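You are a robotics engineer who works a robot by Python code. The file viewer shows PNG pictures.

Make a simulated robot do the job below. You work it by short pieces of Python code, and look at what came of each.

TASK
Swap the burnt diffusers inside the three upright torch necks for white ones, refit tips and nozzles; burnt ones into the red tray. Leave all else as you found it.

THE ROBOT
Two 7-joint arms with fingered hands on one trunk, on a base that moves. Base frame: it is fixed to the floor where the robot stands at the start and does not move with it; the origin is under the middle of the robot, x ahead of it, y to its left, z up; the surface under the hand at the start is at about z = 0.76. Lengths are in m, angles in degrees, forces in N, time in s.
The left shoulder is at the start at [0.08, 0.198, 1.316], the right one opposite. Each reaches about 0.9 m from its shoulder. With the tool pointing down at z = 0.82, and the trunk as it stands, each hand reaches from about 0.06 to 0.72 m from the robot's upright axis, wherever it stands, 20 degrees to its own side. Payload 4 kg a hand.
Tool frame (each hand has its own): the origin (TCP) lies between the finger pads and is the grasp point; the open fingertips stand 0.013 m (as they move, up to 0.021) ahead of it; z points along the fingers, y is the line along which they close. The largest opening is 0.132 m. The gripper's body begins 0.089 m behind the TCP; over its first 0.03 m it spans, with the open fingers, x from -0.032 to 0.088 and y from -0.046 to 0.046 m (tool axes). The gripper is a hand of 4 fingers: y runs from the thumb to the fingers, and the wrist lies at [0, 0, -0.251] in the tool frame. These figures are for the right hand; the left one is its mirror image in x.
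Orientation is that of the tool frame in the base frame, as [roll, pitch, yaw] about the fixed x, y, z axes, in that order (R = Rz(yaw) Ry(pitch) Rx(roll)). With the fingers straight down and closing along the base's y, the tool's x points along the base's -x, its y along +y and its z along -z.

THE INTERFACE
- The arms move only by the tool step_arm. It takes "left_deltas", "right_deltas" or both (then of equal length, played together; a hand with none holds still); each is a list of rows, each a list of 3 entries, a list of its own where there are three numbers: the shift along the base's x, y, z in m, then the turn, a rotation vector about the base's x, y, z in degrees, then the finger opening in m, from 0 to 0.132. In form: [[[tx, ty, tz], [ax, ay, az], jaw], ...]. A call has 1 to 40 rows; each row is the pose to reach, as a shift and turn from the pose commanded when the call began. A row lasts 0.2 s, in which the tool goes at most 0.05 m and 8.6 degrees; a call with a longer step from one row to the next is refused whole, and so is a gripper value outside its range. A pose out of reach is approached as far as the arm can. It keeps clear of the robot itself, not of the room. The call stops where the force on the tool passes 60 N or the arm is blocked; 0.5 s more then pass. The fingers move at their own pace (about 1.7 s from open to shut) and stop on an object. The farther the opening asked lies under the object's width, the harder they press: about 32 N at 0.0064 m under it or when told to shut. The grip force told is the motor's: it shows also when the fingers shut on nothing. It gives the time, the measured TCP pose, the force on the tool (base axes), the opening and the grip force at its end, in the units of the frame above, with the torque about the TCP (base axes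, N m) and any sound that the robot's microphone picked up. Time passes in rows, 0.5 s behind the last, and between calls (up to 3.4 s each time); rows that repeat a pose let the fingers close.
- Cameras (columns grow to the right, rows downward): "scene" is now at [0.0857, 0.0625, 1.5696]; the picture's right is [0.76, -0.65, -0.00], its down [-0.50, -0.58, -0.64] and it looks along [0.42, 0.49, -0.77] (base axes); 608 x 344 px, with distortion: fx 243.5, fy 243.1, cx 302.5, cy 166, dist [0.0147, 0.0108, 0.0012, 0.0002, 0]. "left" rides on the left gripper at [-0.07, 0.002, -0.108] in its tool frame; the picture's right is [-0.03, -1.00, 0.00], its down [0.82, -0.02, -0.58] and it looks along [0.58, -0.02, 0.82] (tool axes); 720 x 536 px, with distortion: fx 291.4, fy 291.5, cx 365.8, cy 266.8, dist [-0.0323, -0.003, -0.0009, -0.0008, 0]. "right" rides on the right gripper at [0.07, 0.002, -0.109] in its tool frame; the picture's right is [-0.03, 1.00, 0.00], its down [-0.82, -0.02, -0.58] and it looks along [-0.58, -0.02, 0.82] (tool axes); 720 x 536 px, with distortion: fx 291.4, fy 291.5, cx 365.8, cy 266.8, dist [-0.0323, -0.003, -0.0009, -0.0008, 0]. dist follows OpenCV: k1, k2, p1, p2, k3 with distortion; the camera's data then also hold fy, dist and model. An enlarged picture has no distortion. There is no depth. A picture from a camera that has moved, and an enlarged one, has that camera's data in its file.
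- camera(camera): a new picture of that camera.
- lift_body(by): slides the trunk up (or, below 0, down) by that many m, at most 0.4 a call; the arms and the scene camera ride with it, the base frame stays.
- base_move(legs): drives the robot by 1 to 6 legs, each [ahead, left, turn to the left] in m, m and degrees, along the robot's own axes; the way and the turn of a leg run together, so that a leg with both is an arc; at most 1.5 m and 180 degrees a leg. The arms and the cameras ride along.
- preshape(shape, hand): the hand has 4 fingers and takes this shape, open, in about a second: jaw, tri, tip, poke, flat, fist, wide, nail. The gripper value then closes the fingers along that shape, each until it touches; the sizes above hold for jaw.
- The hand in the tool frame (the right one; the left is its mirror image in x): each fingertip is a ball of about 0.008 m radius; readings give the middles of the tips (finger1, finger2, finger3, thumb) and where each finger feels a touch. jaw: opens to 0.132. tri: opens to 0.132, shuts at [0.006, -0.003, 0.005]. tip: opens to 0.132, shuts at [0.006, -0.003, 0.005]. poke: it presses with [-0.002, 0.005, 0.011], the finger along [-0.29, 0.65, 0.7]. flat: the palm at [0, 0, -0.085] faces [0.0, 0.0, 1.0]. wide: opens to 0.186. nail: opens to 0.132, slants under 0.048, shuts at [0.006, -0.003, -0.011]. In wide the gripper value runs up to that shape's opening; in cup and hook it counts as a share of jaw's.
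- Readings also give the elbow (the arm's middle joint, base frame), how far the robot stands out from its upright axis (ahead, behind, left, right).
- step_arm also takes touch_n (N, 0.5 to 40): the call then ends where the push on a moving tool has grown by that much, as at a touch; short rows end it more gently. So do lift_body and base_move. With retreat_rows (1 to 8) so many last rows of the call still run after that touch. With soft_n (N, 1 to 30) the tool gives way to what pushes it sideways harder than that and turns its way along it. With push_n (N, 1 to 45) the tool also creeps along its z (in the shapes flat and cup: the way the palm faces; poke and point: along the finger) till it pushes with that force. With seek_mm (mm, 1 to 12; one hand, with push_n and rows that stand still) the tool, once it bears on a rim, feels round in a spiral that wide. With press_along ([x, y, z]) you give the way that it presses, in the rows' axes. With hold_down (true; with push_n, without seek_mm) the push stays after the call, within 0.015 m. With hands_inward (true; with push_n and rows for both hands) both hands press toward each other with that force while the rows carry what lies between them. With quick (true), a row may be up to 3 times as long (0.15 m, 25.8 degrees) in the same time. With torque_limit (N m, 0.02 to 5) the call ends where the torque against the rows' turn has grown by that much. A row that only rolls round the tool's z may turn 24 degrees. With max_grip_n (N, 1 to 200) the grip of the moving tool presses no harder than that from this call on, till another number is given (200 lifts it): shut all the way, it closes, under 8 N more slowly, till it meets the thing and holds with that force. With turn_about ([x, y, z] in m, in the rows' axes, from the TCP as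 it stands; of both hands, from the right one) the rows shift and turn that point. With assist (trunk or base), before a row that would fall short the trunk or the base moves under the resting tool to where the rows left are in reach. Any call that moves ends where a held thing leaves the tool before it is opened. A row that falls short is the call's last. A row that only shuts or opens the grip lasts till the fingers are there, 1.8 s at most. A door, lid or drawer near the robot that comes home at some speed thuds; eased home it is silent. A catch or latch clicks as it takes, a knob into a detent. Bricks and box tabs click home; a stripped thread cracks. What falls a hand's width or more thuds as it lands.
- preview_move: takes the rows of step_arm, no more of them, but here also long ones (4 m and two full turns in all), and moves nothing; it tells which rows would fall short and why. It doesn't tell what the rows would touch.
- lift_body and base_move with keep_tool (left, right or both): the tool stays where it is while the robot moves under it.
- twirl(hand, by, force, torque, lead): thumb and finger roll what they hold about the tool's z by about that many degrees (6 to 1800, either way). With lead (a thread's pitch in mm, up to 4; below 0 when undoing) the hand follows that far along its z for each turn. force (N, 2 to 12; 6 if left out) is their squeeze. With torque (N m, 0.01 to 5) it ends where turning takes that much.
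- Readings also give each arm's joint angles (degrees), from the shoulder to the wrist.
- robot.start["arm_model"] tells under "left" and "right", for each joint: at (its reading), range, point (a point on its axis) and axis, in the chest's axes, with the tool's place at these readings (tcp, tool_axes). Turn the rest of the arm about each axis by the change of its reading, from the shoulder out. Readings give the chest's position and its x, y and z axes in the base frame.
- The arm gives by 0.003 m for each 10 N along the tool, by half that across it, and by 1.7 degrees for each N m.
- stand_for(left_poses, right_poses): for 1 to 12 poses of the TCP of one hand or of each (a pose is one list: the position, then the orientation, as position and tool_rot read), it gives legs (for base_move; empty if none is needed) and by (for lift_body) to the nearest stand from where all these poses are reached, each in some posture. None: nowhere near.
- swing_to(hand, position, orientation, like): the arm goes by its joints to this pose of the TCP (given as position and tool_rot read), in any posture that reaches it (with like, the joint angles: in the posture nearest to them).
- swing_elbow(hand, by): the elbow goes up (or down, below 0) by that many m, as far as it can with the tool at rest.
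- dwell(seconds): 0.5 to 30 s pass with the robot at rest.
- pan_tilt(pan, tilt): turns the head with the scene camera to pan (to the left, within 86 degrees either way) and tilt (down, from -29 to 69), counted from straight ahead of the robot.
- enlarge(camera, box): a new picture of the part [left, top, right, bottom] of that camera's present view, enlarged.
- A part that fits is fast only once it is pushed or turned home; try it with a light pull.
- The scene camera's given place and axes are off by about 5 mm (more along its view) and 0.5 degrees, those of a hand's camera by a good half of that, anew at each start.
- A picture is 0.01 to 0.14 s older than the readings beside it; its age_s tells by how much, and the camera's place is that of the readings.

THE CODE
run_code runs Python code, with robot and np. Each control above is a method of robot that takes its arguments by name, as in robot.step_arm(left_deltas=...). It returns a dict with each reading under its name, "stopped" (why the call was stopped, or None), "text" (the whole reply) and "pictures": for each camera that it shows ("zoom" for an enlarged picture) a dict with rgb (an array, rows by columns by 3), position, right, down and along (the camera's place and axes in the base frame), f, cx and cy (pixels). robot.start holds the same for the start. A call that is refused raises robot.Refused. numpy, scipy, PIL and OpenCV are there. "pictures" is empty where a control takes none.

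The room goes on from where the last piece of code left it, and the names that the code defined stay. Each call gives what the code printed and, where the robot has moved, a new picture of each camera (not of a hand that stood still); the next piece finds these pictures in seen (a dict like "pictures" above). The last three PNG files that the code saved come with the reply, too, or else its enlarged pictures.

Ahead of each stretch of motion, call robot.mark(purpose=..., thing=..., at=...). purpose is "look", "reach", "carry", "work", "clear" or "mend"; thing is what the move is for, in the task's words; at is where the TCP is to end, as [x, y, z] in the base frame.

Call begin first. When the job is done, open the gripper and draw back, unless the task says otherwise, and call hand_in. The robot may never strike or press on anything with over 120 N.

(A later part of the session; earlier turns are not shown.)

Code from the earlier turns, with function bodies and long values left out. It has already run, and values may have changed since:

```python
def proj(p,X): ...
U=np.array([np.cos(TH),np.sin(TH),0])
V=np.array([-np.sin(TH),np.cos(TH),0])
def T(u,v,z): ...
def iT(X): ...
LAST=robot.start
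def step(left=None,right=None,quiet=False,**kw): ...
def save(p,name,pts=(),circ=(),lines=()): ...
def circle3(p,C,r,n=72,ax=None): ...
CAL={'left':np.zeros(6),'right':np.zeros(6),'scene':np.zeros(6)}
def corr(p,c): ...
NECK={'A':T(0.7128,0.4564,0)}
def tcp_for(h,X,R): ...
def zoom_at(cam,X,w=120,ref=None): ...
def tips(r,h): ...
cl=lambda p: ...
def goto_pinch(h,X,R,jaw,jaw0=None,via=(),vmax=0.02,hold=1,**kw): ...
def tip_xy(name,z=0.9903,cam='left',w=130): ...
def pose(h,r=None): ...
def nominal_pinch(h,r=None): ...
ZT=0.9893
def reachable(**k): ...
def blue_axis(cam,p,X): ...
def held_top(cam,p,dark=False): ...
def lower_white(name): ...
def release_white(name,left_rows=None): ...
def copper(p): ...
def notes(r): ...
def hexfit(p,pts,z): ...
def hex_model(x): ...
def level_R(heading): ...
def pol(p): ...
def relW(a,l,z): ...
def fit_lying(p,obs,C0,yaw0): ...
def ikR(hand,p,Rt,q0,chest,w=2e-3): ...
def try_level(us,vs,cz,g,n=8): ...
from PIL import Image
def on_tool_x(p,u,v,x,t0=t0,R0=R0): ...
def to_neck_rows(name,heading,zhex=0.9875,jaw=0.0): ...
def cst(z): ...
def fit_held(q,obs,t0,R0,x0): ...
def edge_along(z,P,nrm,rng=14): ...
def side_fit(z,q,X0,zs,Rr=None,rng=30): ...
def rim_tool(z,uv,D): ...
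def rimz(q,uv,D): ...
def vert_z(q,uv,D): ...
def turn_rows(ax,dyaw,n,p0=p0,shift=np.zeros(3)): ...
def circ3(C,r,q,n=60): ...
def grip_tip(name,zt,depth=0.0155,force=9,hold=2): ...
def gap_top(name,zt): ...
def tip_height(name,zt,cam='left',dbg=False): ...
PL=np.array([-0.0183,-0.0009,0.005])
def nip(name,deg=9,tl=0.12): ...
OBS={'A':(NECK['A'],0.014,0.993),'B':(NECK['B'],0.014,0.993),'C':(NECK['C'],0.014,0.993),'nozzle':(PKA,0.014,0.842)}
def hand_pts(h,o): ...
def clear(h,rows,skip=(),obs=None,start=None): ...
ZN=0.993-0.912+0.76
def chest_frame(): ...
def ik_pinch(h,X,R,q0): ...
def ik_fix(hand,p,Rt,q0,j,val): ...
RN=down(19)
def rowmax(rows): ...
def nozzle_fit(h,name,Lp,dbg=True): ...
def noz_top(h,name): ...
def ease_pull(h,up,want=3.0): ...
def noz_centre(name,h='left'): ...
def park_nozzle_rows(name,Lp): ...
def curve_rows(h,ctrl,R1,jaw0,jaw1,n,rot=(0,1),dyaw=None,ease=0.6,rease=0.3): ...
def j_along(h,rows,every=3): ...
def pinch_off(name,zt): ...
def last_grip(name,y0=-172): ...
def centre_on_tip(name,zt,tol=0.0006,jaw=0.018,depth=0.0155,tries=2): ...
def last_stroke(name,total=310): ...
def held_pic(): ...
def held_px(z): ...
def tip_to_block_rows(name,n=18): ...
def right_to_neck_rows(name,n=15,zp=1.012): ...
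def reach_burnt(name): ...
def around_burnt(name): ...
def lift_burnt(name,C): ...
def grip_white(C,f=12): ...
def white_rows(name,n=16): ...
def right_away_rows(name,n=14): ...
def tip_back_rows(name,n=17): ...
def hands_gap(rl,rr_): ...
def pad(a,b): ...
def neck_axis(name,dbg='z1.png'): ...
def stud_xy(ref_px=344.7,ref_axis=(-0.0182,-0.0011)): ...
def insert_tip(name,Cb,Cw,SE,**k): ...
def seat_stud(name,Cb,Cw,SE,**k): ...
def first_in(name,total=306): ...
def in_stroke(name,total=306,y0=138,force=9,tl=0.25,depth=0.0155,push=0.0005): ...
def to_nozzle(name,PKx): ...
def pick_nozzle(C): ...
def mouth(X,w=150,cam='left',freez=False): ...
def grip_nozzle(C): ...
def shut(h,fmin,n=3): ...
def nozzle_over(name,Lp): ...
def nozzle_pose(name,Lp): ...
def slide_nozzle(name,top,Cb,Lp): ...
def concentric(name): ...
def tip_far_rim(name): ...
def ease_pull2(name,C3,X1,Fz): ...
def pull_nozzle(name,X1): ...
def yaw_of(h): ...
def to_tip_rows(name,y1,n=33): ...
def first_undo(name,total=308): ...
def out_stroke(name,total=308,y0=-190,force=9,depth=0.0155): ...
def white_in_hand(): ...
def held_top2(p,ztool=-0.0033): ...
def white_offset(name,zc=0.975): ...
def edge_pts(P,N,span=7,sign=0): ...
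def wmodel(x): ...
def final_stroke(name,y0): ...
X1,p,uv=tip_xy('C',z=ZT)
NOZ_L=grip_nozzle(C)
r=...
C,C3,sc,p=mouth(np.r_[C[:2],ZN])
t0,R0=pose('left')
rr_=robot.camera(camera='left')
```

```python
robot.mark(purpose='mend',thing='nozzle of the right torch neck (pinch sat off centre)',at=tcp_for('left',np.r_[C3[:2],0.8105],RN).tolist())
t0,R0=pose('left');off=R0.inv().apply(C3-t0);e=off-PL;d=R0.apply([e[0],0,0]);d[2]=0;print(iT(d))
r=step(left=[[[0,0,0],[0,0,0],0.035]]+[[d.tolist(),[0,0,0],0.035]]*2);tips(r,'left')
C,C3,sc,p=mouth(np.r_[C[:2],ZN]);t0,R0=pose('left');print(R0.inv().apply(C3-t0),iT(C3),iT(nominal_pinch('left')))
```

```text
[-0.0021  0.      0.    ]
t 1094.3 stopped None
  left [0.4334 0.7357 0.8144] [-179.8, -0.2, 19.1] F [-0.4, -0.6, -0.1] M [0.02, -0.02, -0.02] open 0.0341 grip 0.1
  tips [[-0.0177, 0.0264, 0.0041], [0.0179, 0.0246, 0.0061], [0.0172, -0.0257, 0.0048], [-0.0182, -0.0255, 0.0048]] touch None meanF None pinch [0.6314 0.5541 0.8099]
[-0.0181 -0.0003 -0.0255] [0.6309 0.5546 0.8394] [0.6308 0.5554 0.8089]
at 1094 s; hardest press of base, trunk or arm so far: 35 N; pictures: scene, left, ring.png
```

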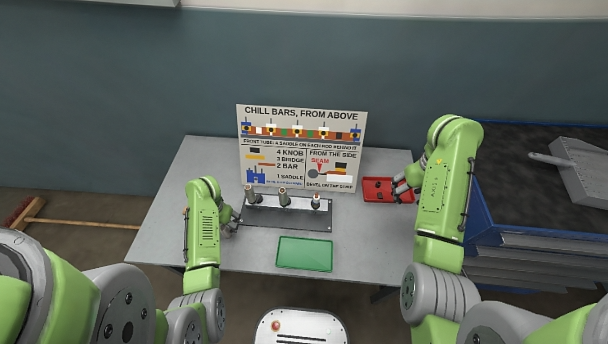

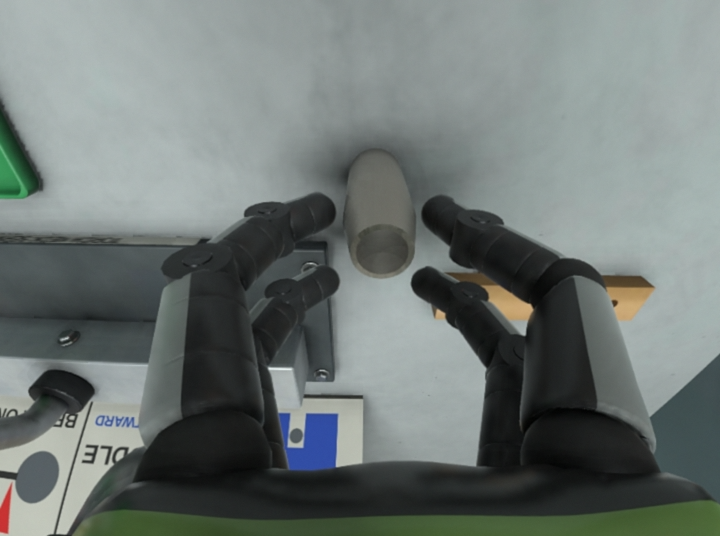

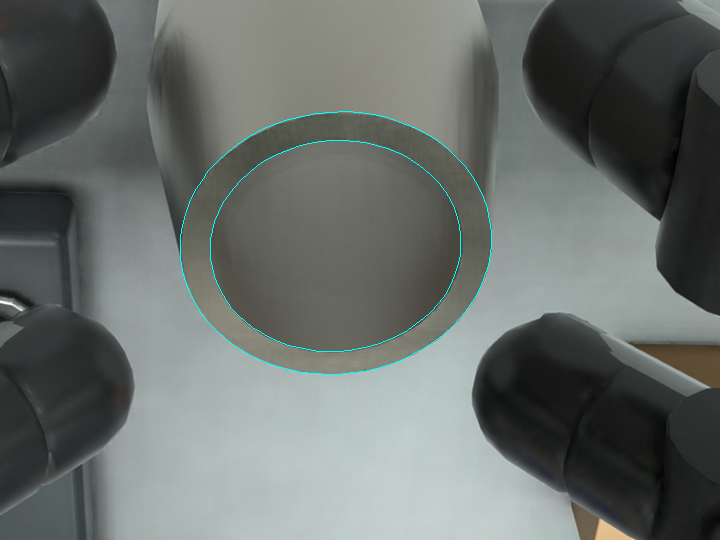

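```python
r=step(left=[[[0,0,0],[0,0,0],0.0]]*4,max_grip_n=16);tips(r,'left')
C,C3,sc,p=mouth(np.r_[C[:2],ZN]);t0,R0=pose('left');m=R0.inv().apply(C3-t0);print(m,iT(C3),iT(nominal_pinch('left')))
NOZ_L=0.081-(0.005-m[2]);print(NOZ_L)
```

```text
t 1096.0 stopped None
  left [0.4334 0.7357 0.8142] [-179.8, -0.2, 19.1] F [-0.7, 0.4, 1.0] M [0.0, -0.03, -0.01] open 0.0157 grip 10.9
  tips [[-0.0175, 0.0197, 0.0051], [0.0177, 0.0052, 0.0043], [0.0177, -0.0056, 0.0041], [-0.0193, -0.0182, 0.0049]] touch [[-0.0173, 0.0146, 0.0052], None, None, [-0.0187, -0.0135, 0.0049]] meanF [-0.25, 0.03, 0.27] pinch [0.6309 0.5538 0.8091]
[-0.0175  0.0001 -0.0257] [0.6316 0.5543 0.8394] [0.6308 0.5555 0.8087]
0.05030575617092402
at 1096 s; hardest press of base, trunk or arm so far: 35 N; pictures: scene, left, ring.png
```

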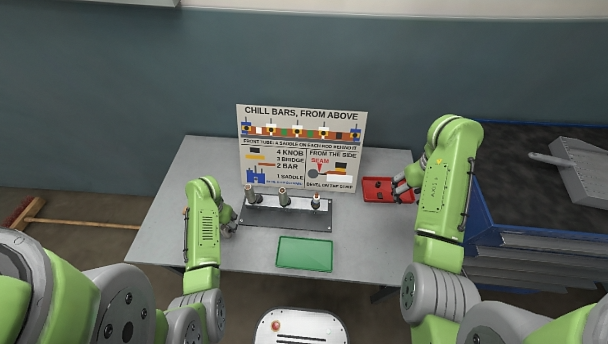

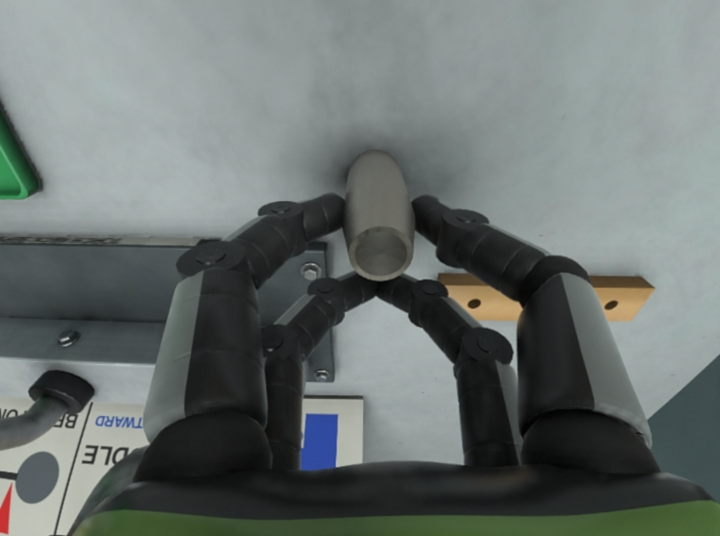

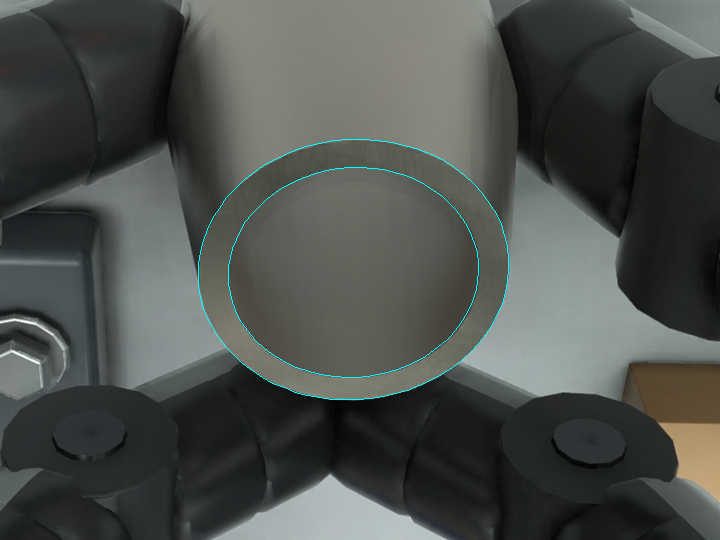

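```python
r=nozzle_over('C',NOZ_L);print(r['left_finger_force'],notes(r))
top,Cb=nozzle_pose('C',NOZ_L)
```

```text
mouth in hand [-0.0175  0.0001 -0.0257]
(np.float64(0.0365), np.float64(0.01)) {'A': np.float64(0.0079), 'B': np.float64(0.0293), 'C': np.float64(0.0085)} {'A': (0.0332, 9), 'B': (0.0723, 16), 'C': (0.052, 20), 'placard': (0.0892, 15)}
j min [-27. -14.  11.  49. 107. 116.   5.   0.] max [ 18.   4.  80.  89. 141. 163.  49.   0.]
t 1101.4 stopped None
  left [0.6129 0.4602 1.055 ] [-179.8, -0.1, 19.1] F [-0.7, -0.5, -0.8] M [0.02, -0.01, 0.02] open 0.0149 grip 15.6
  tips [[-0.0175, 0.0197, 0.0051], [0.0177, 0.0052, 0.0043], [0.0178, -0.0052, 0.0042], [-0.0193, -0.0182, 0.0049]] touch [[-0.0185, 0.0149, 0.0051], None, None, [-0.02, -0.0143, 0.0052]] meanF [0.07, -0.14, -0.93] pinch [0.7109 0.2348 1.05  ]
[-27.6, 4.6, 56.5, 56.5, 107.8, 161.5, 45.8]
15.6 []
mouth [0.7121 0.234  1.0807] in hand [-0.0173  0.0002 -0.0253] blue [0.7107 0.235  0.9315] 0.02 pinch [0.7111 0.2353 1.0504]
at 1101 s; hardest press of base, trunk or arm so far: 35 N; pictures: scene, left, ring.png, n2.png
```

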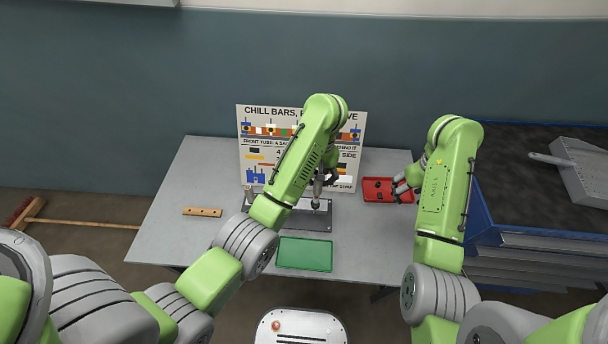

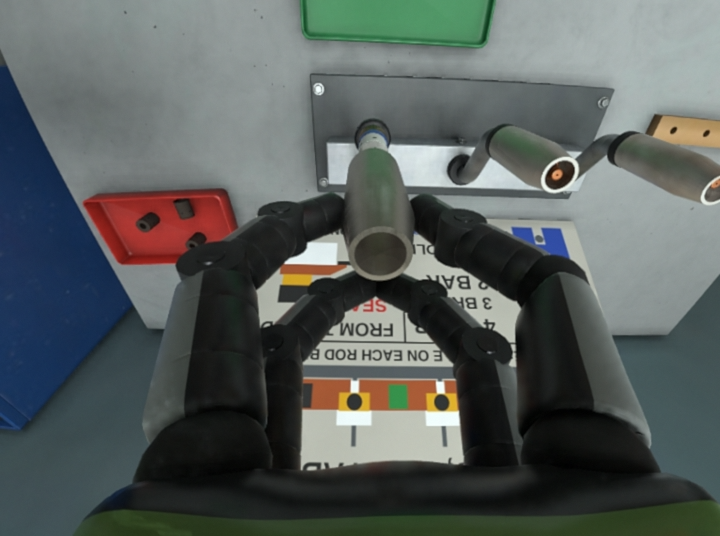

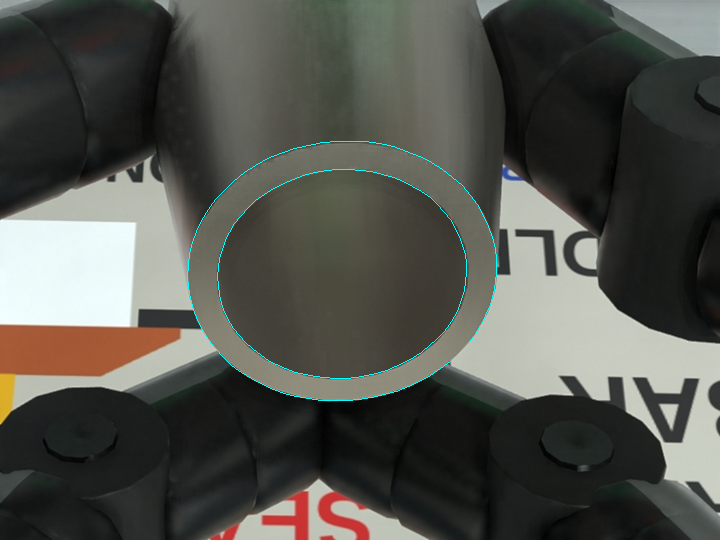

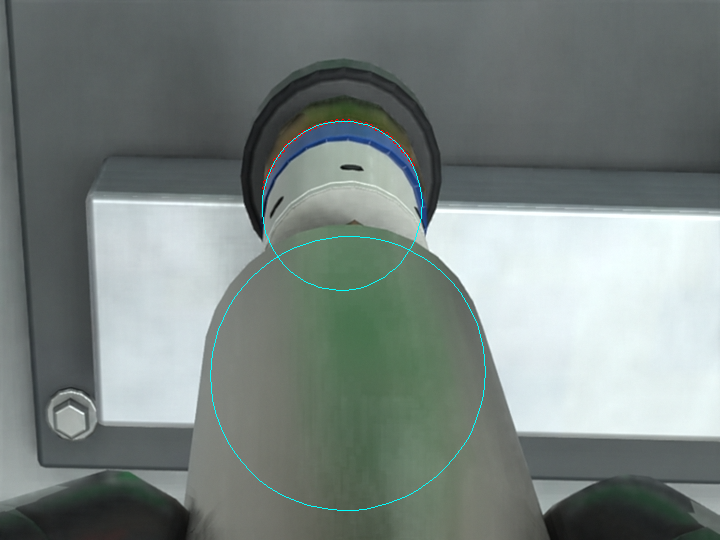

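```python
print(LAST['time_s'],iT(nominal_pinch('left')))
robot.mark(purpose='carry',thing='nozzle of the right torch neck',at=tcp_for('left',NECK['C']+[0,0,0.9195+NOZ_L],RN).tolist())
C3,X1=slide_nozzle('C',top+T(-0.0005,0.0001,0),Cb,NOZ_L);print(notes(LAST))
Ct,res=tip_far_rim('C');print('tip by rim',iT(Ct),res)
```

```text
1101.4 [0.7111 0.2353 1.0504]
t 1105.0 stopped stopped in row 15 (left hand): the force on the tool changed by as much as was asked; the commanded pose now lies on the row's line, as far along as the tool got
  left [0.6128 0.4591 0.9946] [-179.8, 0.0, 19.1] F [-1.0, -0.6, 1.5] M [0.0, 0.04, 0.0] open 0.0155 grip 16.1
  tips [[-0.0175, 0.0197, 0.0051], [0.0177, 0.0052, 0.0043], [0.0178, -0.0052, 0.0042], [-0.0181, -0.0182, 0.005]] touch [[-0.018, 0.0142, 0.0046], None, None, [-0.0189, -0.0135, 0.0052]] meanF None pinch [0.7111 0.2338 0.9895]
bottom at 0.9385670823200517
mouth [0.7126 0.2358 1.0194] tip None
["stopped in row 15 (left hand): the force on the tool changed by as much as was asked; the commanded pose now lies on the row's line, as far along as the tool got"]
tip by rim [0.7102 0.2377 0.9893] 0.21585186424874633
at 1105 s; hardest press of base, trunk or arm so far: 35 N; pictures: scene, left, ring.png, z2.png
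```

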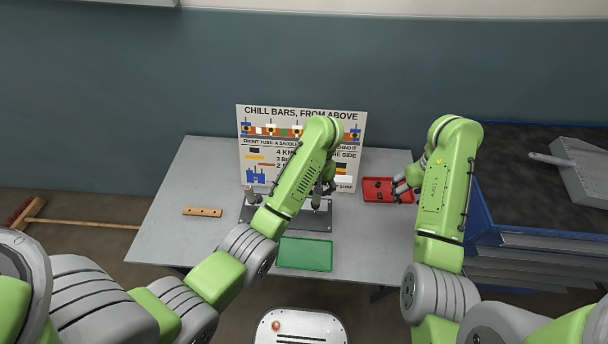

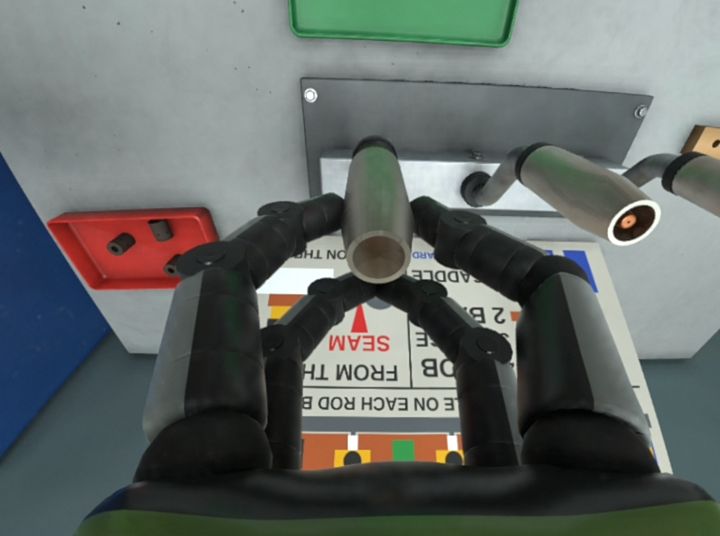

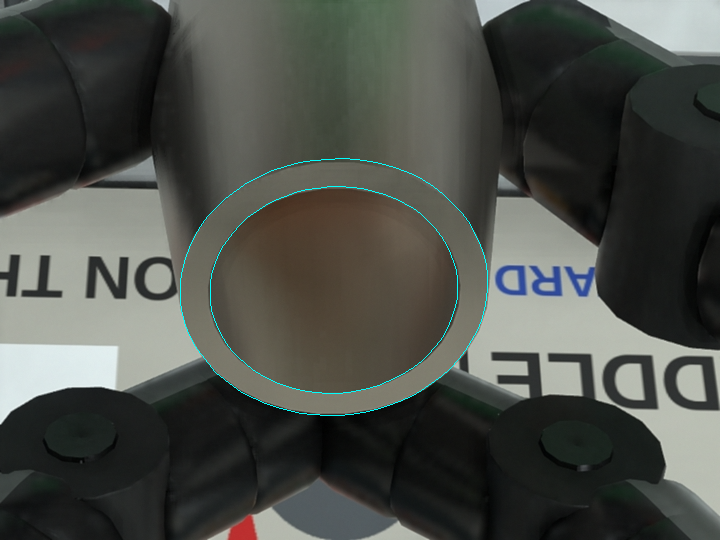

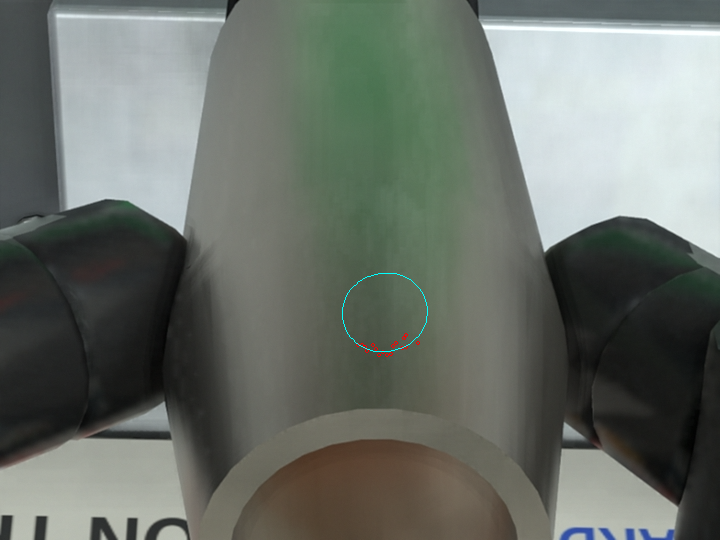

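```python
t0,R0=pose('left');print('mouth in hand',R0.inv().apply(C3-t0))
pb=zoom_at('left',NECK['C']+[0,0,0.93],w=100);q=cl(pb)
save(pb,'n2.png',lines=[circle3(q,np.r_[Cb[:2],0.9386],0.014),circle3(q,np.r_[Cb[:2],0.912],0.0145)])
ps=zoom_at('scene',NECK['C']+[0,0,0.95],w=60);save(ps,'z2.png')
pr=robot.camera(camera='right')['pictures']['right'];Image.fromarray(pr['rgb']).save('r.png')
```

```text
mouth in hand [-0.0161  0.0007 -0.0255]
at 1105 s; hardest press of base, trunk or arm so far: 35 N; pictures: n2.png, z2.png, r.png
```

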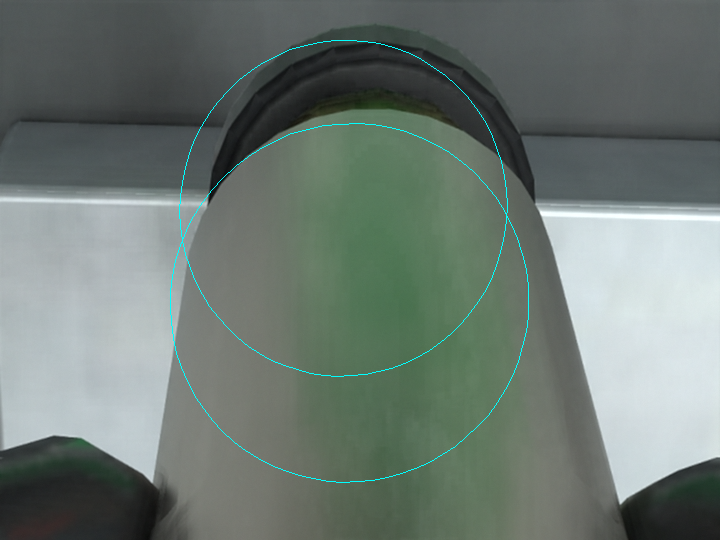

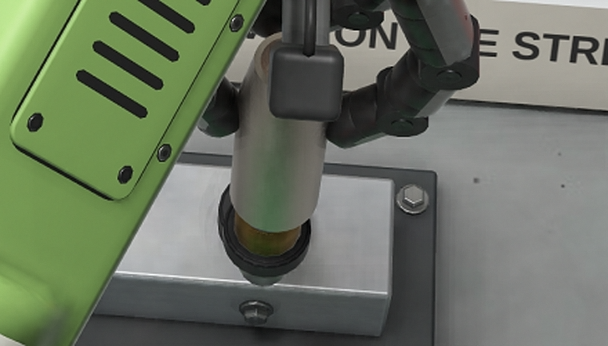

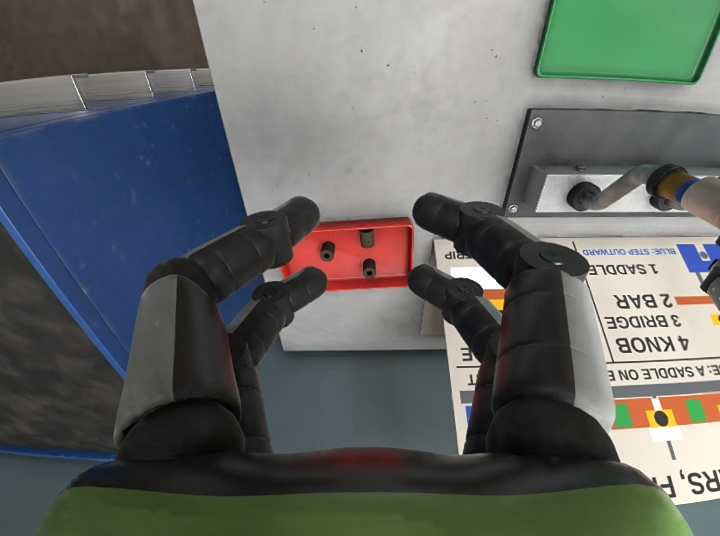

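```python
pr=robot.enlarge(camera='right',box=[620,140,720,240])['pictures']['zoom'];Image.fromarray(pr['rgb']).save('r.png')
print(pr['rgb'].shape)
```

```text
(540, 720, 3)
at 1105 s; hardest press of base, trunk or arm so far: 35 N; pictures: r.png
```

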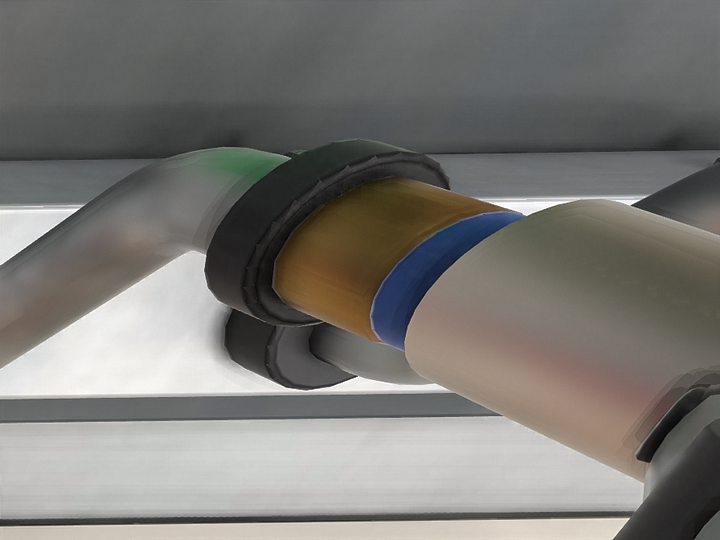

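```python
q=corr(pr,CAL['right']) if 'right' in CAL else pr
from scipy.optimize import least_squares
def fitpts(q,pts,X0,r,freez=False):
    def res(x):
        Cc=X0+np.r_[x[0]*U+x[1]*V][:3]
        a=np.radians(np.arange(0,360,0.25));P=proj(q,Cc+r*np.c_[np.cos(a),np.sin(a),0*a])
        return [np.linalg.norm(P-pp,axis=1).min() for pp in pts]
    s=least_squares(res,[0,0],x_scale=1e-3,diff_step=None,jac='3-point');return X0+s.x[0]*U+s.x[1]*V,np.round(s.fun,1)
im=np.asarray(pr['rgb']).astype(float)
blue=[(372,310),(376,297),(386,277),(400,261),(420,243),(445,228),(470,217),(490,212),(374,331),(384,343)]
noz=[(405,345),(409,325),(419,304),(437,280),(462,256),(492,233),(525,215),(560,203),(585,199),(410,362)]
from scipy.optimize import minimize
def fit2(pts,X0,r):
    a=np.radians(np.arange(0,360,0.2));D=np.c_[np.cos(a),np.sin(a),0*a]
    f=lambda x:sum(np.linalg.norm(proj(q,X0+x[0]*1e-3*U+x[1]*1e-3*V+r*D)-pp,axis=1).min()**2 for pp in pts)
    best=min(((f([i,j]),i,j) for i in np.arange(-4,4.1,1) for j in np.arange(-6,6.1,1)))
    s=minimize(f,best[1:],method='Nelder-Mead',options=dict(initial_simplex=np.array(best[1:])+np.array([[0,0],[.5,0],[0,.5]])))
    return X0+s.x[0]*1e-3*U+s.x[1]*1e-3*V,np.sqrt(s.fun/len(pts))
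Cb_r,e1=fit2(blue,NECK['C']+[0,0,0.9315],0.0109);Cn_r,e2=fit2(noz,NECK['C']+[0,0,0.9386],0.014)
print(iT(Cb_r),e1,iT(Cn_r),e2)
save(pr,'r.png',pts=blue+noz,lines=[circle3(q,Cb_r,0.0109),circle3(q,Cn_r,0.014)])
```

```text
[0.7135 0.2288 0.9315] 0.5706760563889527 [0.713  0.2311 0.9386] 0.7803083971277942
at 1105 s; hardest press of base, trunk or arm so far: 35 N; pictures: r.png
```

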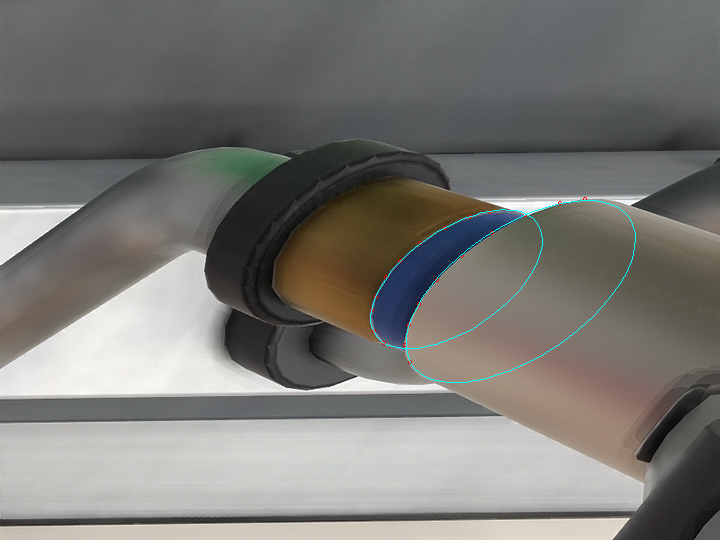

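```python
a_=np.radians(np.arange(0,360,0.2));D_=np.c_[np.cos(a_),np.sin(a_),0*a_]
def dist(q,C,r,pts): 
    P=proj(q,C+r*D_);return np.array([np.linalg.norm(P-pp,axis=1).min() for pp in pts])
qr=corr(pr,CAL['right']);ql=cl(pb)
brass_r=[(273,285),(276,268),(288,238),(310,215),(340,197),(380,180),(398,177),(281,301)]
f=lambda x:(dist(qr,np.r_[Cb_r[:2],0.912+x[0]*1e-3],0.011+x[1]*1e-3,brass_r)**2).sum()
s=minimize(f,[0,0],method='Nelder-Mead',options=dict(initial_simplex=[[0,0],[1,0],[0,.3]]));zb,rbr=0.912+s.x[0]*1e-3,0.011+s.x[1]*1e-3;print(zb,rbr,np.sqrt(s.fun/8))
g=np.asarray(pb['rgb']).astype(float);Image.fromarray(np.clip(g[0:260,190:560]*1.8,0,255).astype('uint8')).resize((1110,780),Image.LANCZOS).save('z2.png')
```

```text
0.9143361788014095 0.011106289136810438 2.04029308132598
at 1105 s; hardest press of base, trunk or arm so far: 35 N; pictures: z2.png
```

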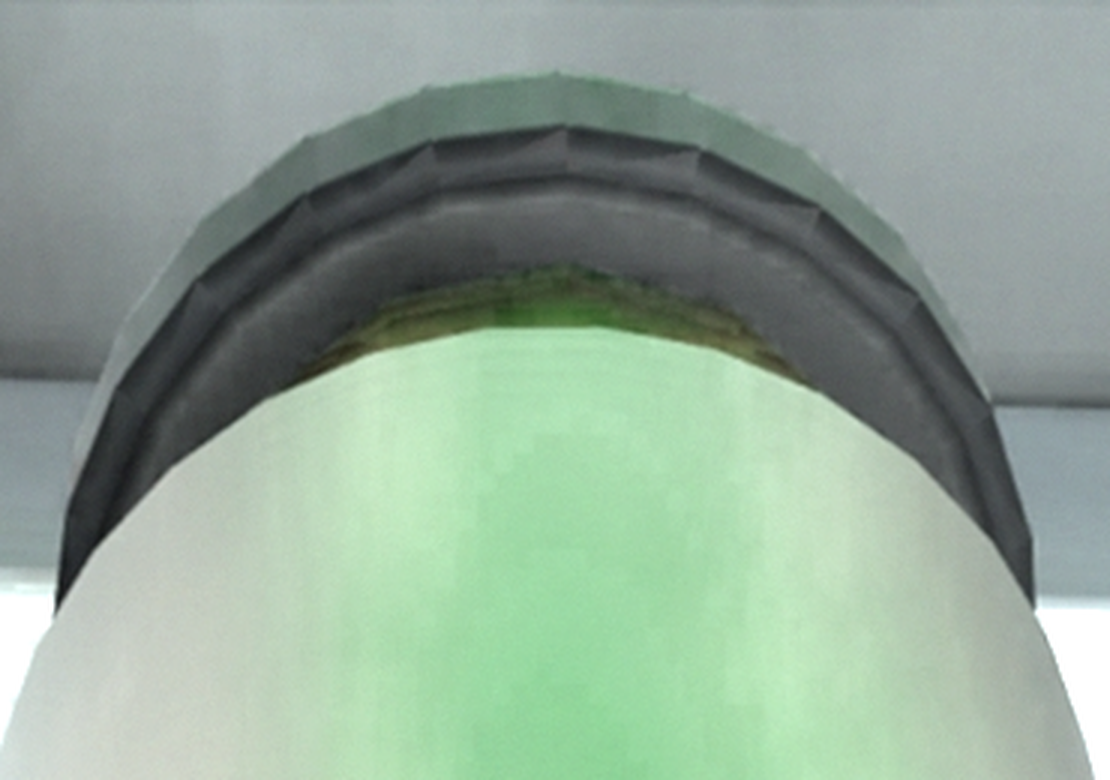

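```python
cv=lambda L:[(190+x/3.,y/3.) for x,y in L]
coll_l=cv([(66,518),(116,388),(196,278),(304,193),(430,141),(565,124),(699,146),(821,208),(921,296),(993,405),(1033,540)])
brass_l=cv([(295,378),(378,312),(565,262),(735,312),(812,388)])
noz_l=cv([(95,548),(172,467),(266,400),(373,352),(487,327),(602,326),(717,350),(823,392),(918,461),(994,542)])
# collar: radius from its width, the axis from the brass base
def cost(x):
    ax=NECK['C']+x[0]*1e-3*U+x[1]*1e-3*V
    return (dist(ql,np.r_[ax[:2],zb-0.0005+x[3]*1e-3],x[2]*1e-3,coll_l)**2).sum()+(dist(ql,np.r_[ax[:2],zb],rbr,brass_l)**2).sum()+ (x[3]*1.0)**2
s=minimize(cost,[0,2,14.3,0],method='Powell');ax=NECK['C']+s.x[0]*1e-3*U+s.x[1]*1e-3*V;print(s.x,s.fun,iT(ax))
def cost2(x):
    d=x[0]*1e-3*U+x[1]*1e-3*V
    return (dist(ql,np.r_[(ax+d)[:2],0.9386+x[2]*1e-3],x[3]*1e-3,noz_l)**2).sum()+(dist(qr,np.r_[(Cb_r+d)[:2],0.9386+x[2]*1e-3],x[3]*1e-3,noz)**2).sum()
s2=minimize(cost2,[-1,0,1,14],method='Nelder-Mead',options=dict(initial_simplex=np.array([-1,0,1,14])+np.r_[np.zeros((1,4)),np.eye(4)*0.5],maxiter=800));print('bottom du,dv,dz,r',s2.x,s2.fun)
print('mouth-axis',iT(C3)-iT(ax),'pinch-axis',iT(nominal_pinch('left'))-iT(ax))
```

```text
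[ 0.4057  1.3324 14.5786 -1.0069] 22.644764382957565 [0.7107 0.2374 0.    ]
bottom du,dv,dz,r [-1.5093 -1.0009  3.2023 14.3438] 6.9758253274887405
mouth-axis [ 0.002  -0.0017  1.0194] pinch-axis [-0.0002  0.0001  0.9889]
at 1105 s; hardest press of base, trunk or arm so far: 35 N; pictures: none, as the robot has not moved
```

```python
p0,R0=pose('left');piv=np.r_[ax[:2],0.973]-p0
rv=(-2.5*V);sh=0.0013*V
drop=(C3[2]-0.081)-0.9195
rows=[[(sh*0.6+[0,0,0.0007]).tolist(),(rv*0.6).tolist(),0.0],[(sh+[0,0,0.0007]).tolist(),rv.tolist(),0.0]]
for z in np.r_[0.001,0.003,0.006,0.010,0.014,drop-0.002,drop,drop,drop]: rows.append([(sh-[0,0,z]).tolist(),rv.tolist(),0.0])
r=step(left=rows,turn_about=piv.tolist(),touch_n=7);tips(r,'left');print('bottom at',nominal_pinch('left')[2]-NOZ_L,notes(r))
C3,X1=concentric('C');t0,R0=pose('left');print('mouth in hand',R0.inv().apply(C3-t0))
pr=robot.enlarge(camera='right',box=[620,140,720,240])['pictures']['zoom'];Image.fromarray(pr['rgb']).save('r.png')
```

```text
t 1107.3 stopped None
  left [0.6117 0.46   0.9771] [179.9, -2.6, 19.1] F [-1.2, -0.9, 2.9] M [-0.05, 0.14, 0.03] open 0.0155 grip 15.7
  tips [[-0.0175, 0.0197, 0.0051], [0.0177, 0.0052, 0.0043], [0.0178, -0.0052, 0.0042], [-0.0181, -0.0182, 0.005]] touch [[-0.0183, 0.0149, 0.0054], None, None, [-0.0192, -0.0133, 0.0055]] meanF [-0.1, 0.09, 3.74] pinch [0.7106 0.235  0.9712]
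bottom at 0.9207625605132579 []
mouth [0.7092 0.2357 1.003 ] tip [0.7101 0.2362 0.9896]
mouth in hand [-0.0168  0.001  -0.0269]
at 1107 s; hardest press of base, trunk or arm so far: 35 N; pictures: scene, left, ring.png, z2.png, r.png
```

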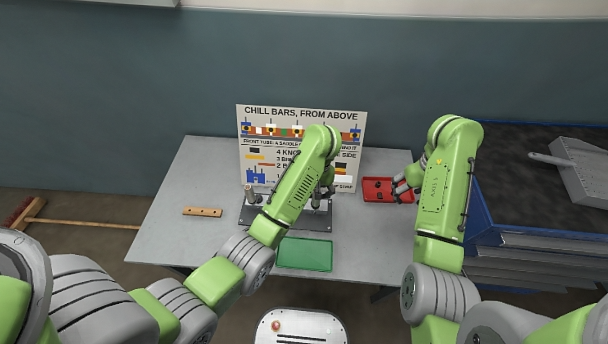

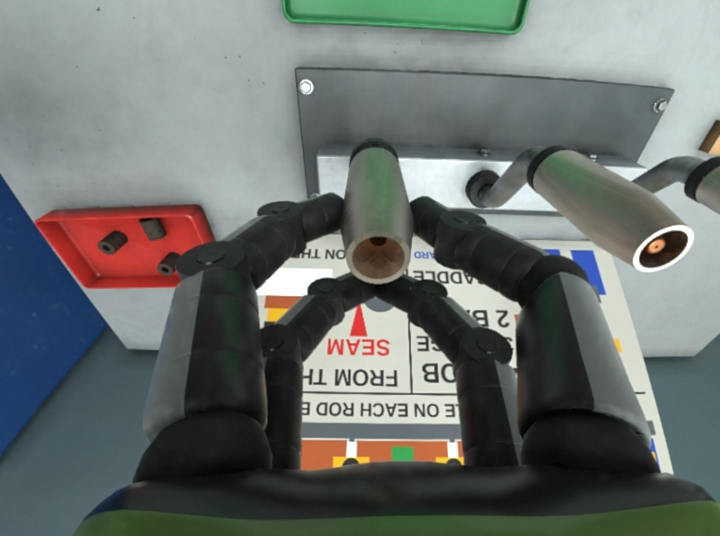

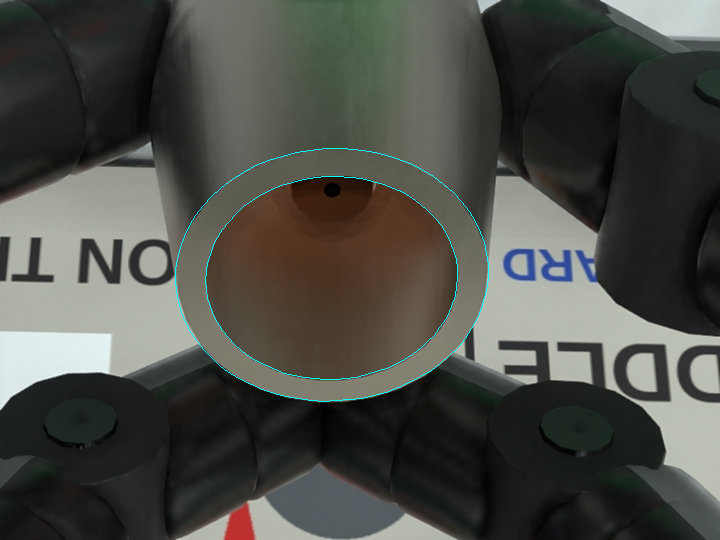

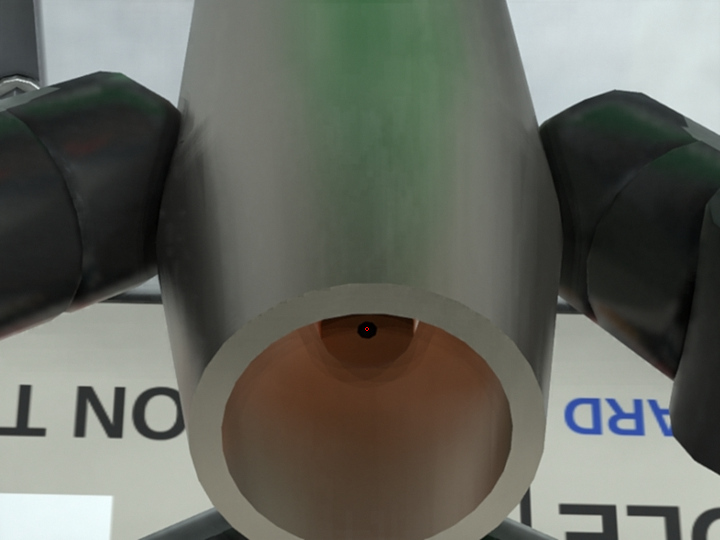

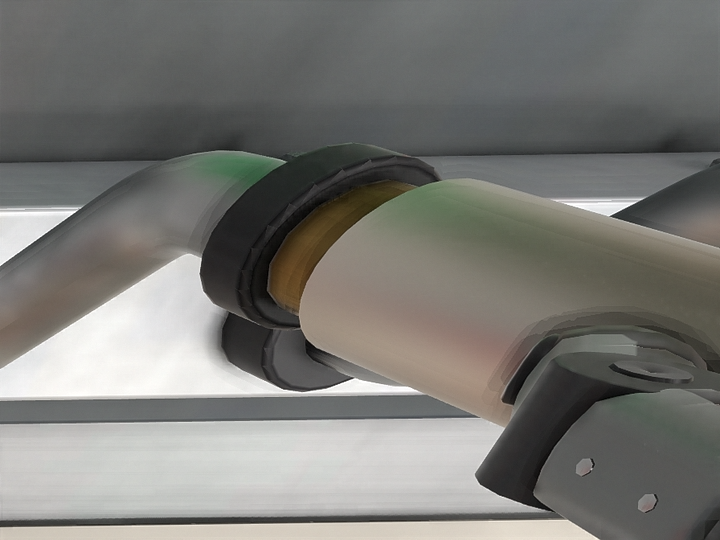

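```python
d=(X1-C3)*0.4;d[2]=0
robot.mark(purpose='work',thing='nozzle of the right torch neck (press home)',at=(pose('left')[0]+d-[0,0,0.009]).tolist())
rows=[[(d*0.5).tolist(),[0,0,0],0.0],[d.tolist(),[0,0,0],0.0]]+[[(d-[0,0,z]).tolist(),[0,0,0],0.0] for z in np.arange(0.0015,0.0166,0.0015)];rows+=rows[-1:]*2
r=step(left=rows,touch_n=20,max_grip_n=200);tips(r,'left');print('bottom at',nominal_pinch('left')[2]-NOZ_L,notes(r))
C3,X1=concentric('C');t0,R0=pose('left');print('mouth in hand',R0.inv().apply(C3-t0))
pr=robot.enlarge(camera='right',box=[620,140,720,240])['pictures']['zoom'];Image.fromarray(pr['rgb']).save('r.png')
```

```text
t 1110.5 stopped None
  left [0.6123 0.4601 0.9652] [179.8, -2.5, 19.0] F [0.1, 0.8, 10.8] M [-0.09, 0.2, -0.04] open 0.0162 grip 32.0
  tips [[-0.0175, 0.0197, 0.0051], [0.018, 0.004, 0.0044], [0.0178, -0.0052, 0.0042], [-0.0177, -0.0172, 0.0038]] touch [[-0.0184, 0.0161, 0.004], None, None, [-0.0189, -0.013, 0.0037]] meanF [-0.24, 0.85, 11.41] pinch [0.7113 0.2344 0.96  ]
bottom at 0.9091982113380009 ['heard: snap']
mouth [0.7095 0.236  0.9925] tip [0.7094 0.2372 0.9896]
mouth in hand [-0.0164  0.0019 -0.0279]
at 1111 s; hardest press of base, trunk or arm so far: 35 N; pictures: scene, left, ring.png, z2.png, r.png
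```

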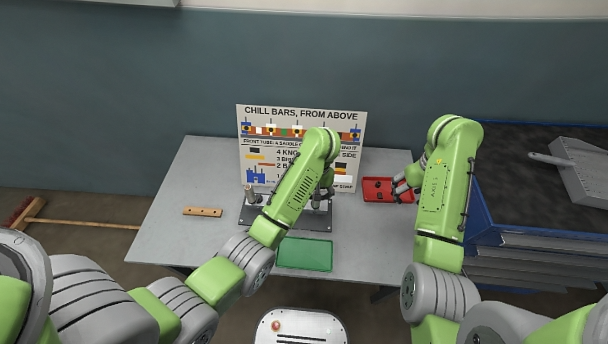

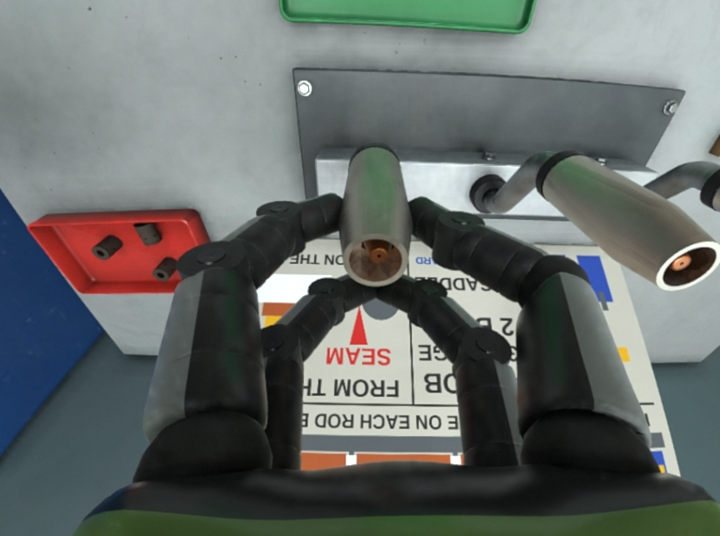

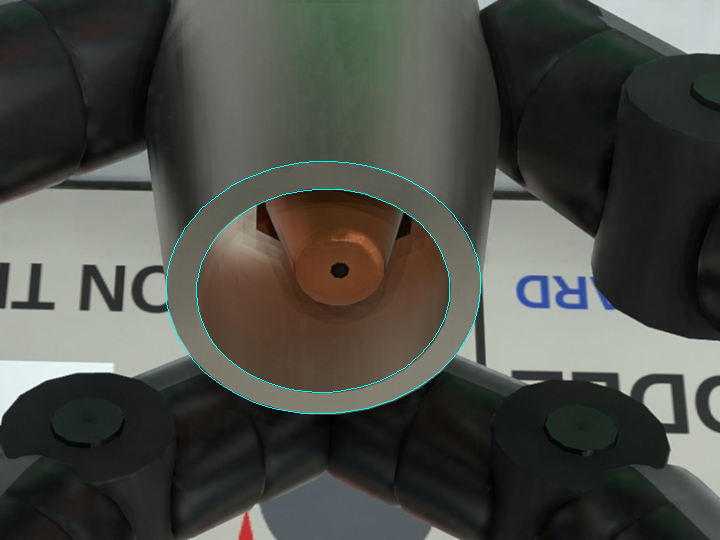

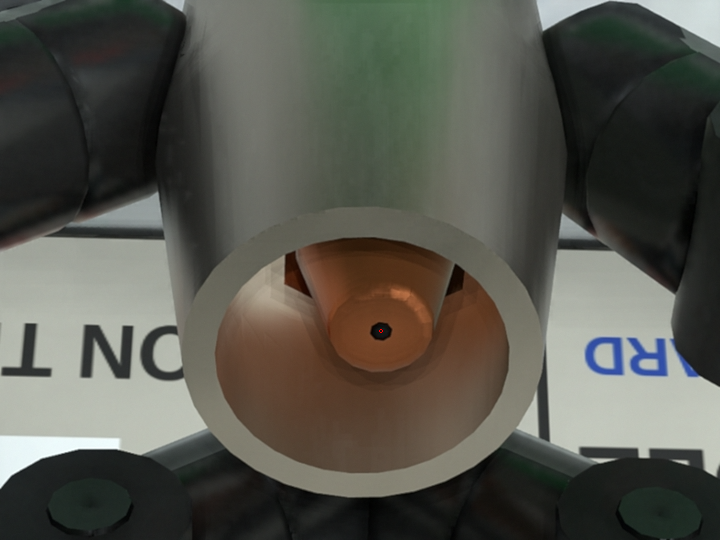

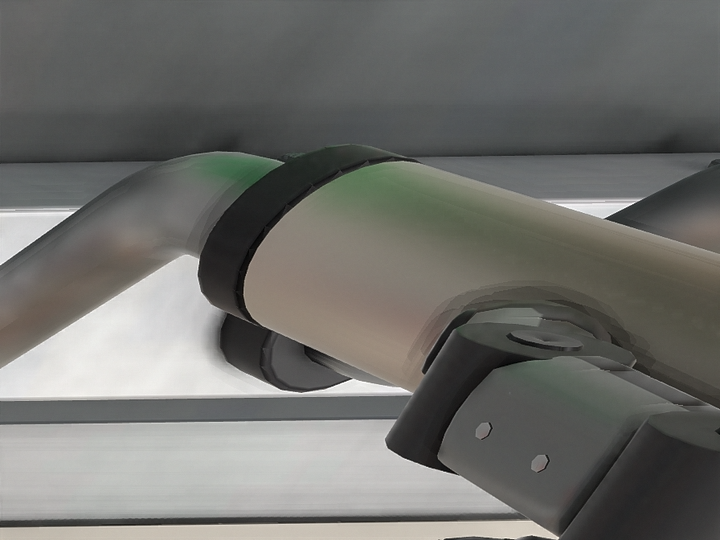

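```python
robot.mark(purpose='work',thing='nozzle of the right torch neck (light pull to check)',at=(pose('left')[0]+[0,0,0.005]).tolist())
C3,X1=ease_pull2('C',C3,X1,11.4)
pr=robot.enlarge(camera='right',box=[620,140,720,240])['pictures']['zoom'];Image.fromarray(pr['rgb']).save('r.png')
```

```text
t 1112.0 stopped None
  left [0.6119 0.4612 0.9675] [179.9, -2.6, 18.9] F [1.5, -0.6, -2.7] M [0.0, -0.07, -0.05] open 0.0156 grip 32.1
  F [2.67, -1.25, -1.73] []
t 1113.1 stopped None
  left [0.6119 0.4613 0.9676] [179.9, -2.6, 19.0] F [2.1, -3.2, -3.8] M [-0.02, -0.1, -0.04] open 0.0156 grip 32.0
  more 0.0006985 F [1.66, -2.0, -3.41] []
mouth [0.7095 0.2379 0.9926] tip [0.7102 0.238  0.9896]
at 1113 s; hardest press of base, trunk or arm so far: 35 N; pictures: scene, ring.png, z2.png, r.png
```

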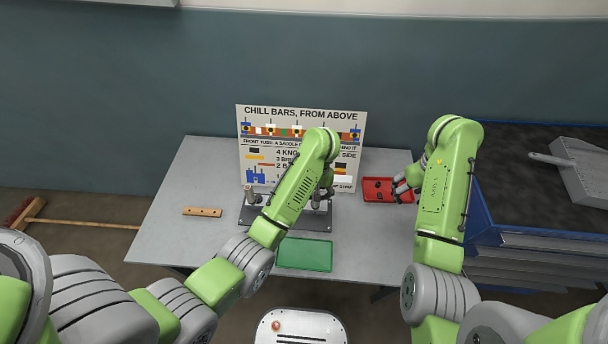

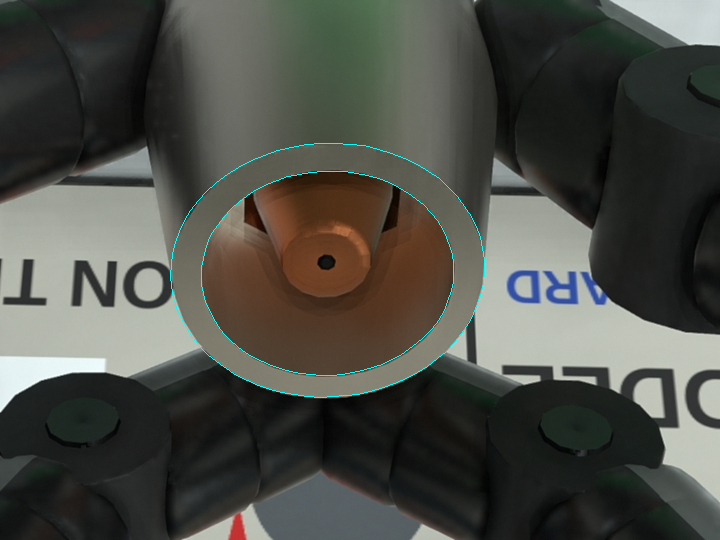

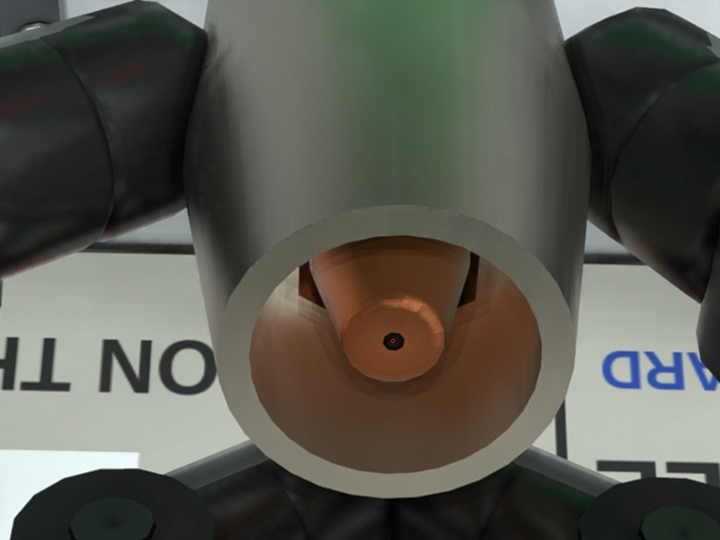

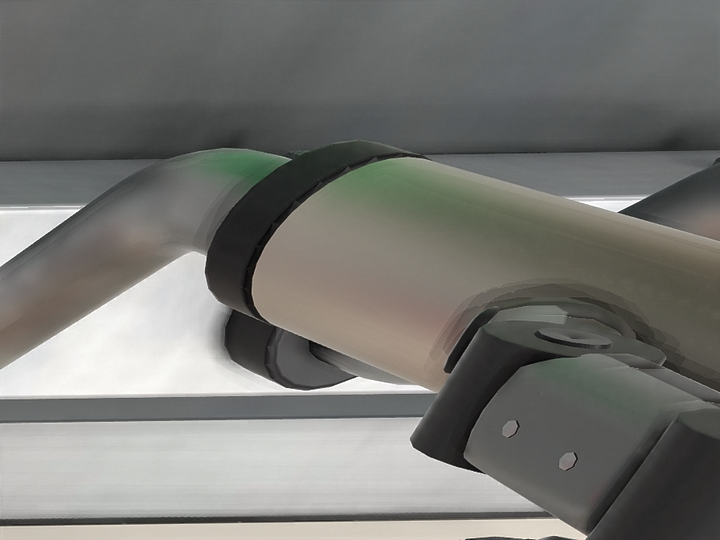

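```python
OBS['C']=(NECK['C'],0.0145,0.993);OBS.pop('nozzle',None);print({k:(iT(v[0]) if len(v)==3 and np.ndim(v[0]) else v,v[1:]) for k,v in OBS.items()})
P0=nominal_pinch('left')
rows=curve_rows('left',[P0+[0,0,0.07],P0+[0,0,0.10],NECK['A']+[0,0,1.06],NECK['A']+[0,0,1.022]],RN,0.046,0.046,14,ease=0.8)
cc=clear('left',rows);print(rowmax(rows),cc);J=j_along('left',rows)
assert min(v[0] for v in cc.values())>0.005 and J[:,1].min()>-33 and reachable(left_deltas=rows)
robot.mark(purpose='clear',thing='nozzle of the right torch neck',at=tcp_for('left',NECK['A']+[0,0,1.022],RN).tolist())
r=step(left=[[[0,0,-0.0012],[0,0,0],0.0],[[0,0,-0.0012],[0,0,0],0.046]]+rows+rows[-1:]);tips(r,'left');print(notes(r))
C,C3,sc,p=mouth(NECK['A']+[0.001,0,0.993],w=110);X1,p,uv=tip_xy('A',z=ZT+0.0003,w=100);save(p,'z2.png',[] if uv is None else [uv]);print('mouth',iT(C),iT(C3),'tip',iT(X1))
```

```text
{'A': (array([0.7112, 0.4558, 0.    ]), (0.014, 0.996)), 'B': (array([0.7116, 0.3456, 0.    ]), (0.014, 0.996)), 'C': (array([0.7103, 0.2361, 0.    ]), (0.0145, 0.993))}
(np.float64(0.0278), np.float64(0.21)) {'A': (0.0226, 13), 'B': (0.032, 0), 'C': (0.004, 2), 'placard': (0.0885, 13)}
j min [-27. -13.  33.  60. 108. 142.  23.   0.] max [  1.   7.  70.  72. 124. 161.  62.   0.]
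Traceback (most recent call last):
  File "code271", line 5, in <module>
    assert min(v[0] for v in cc.values())>0.005 and J[:,1].min()>-33 and reachable(left_deltas=rows)
           ^^^^^^^^^^^^^^^^^^^^^^^^^^^^^^^^^^^^^^^^^^^^^^^^^^^^^^^^^^^^^^^^^^^^^^^^^^^^^^^^^^^^^^^^^
AssertionError
at 1113 s; hardest press of base, trunk or arm so far: 35 N; pictures: none, as the robot has not moved
```

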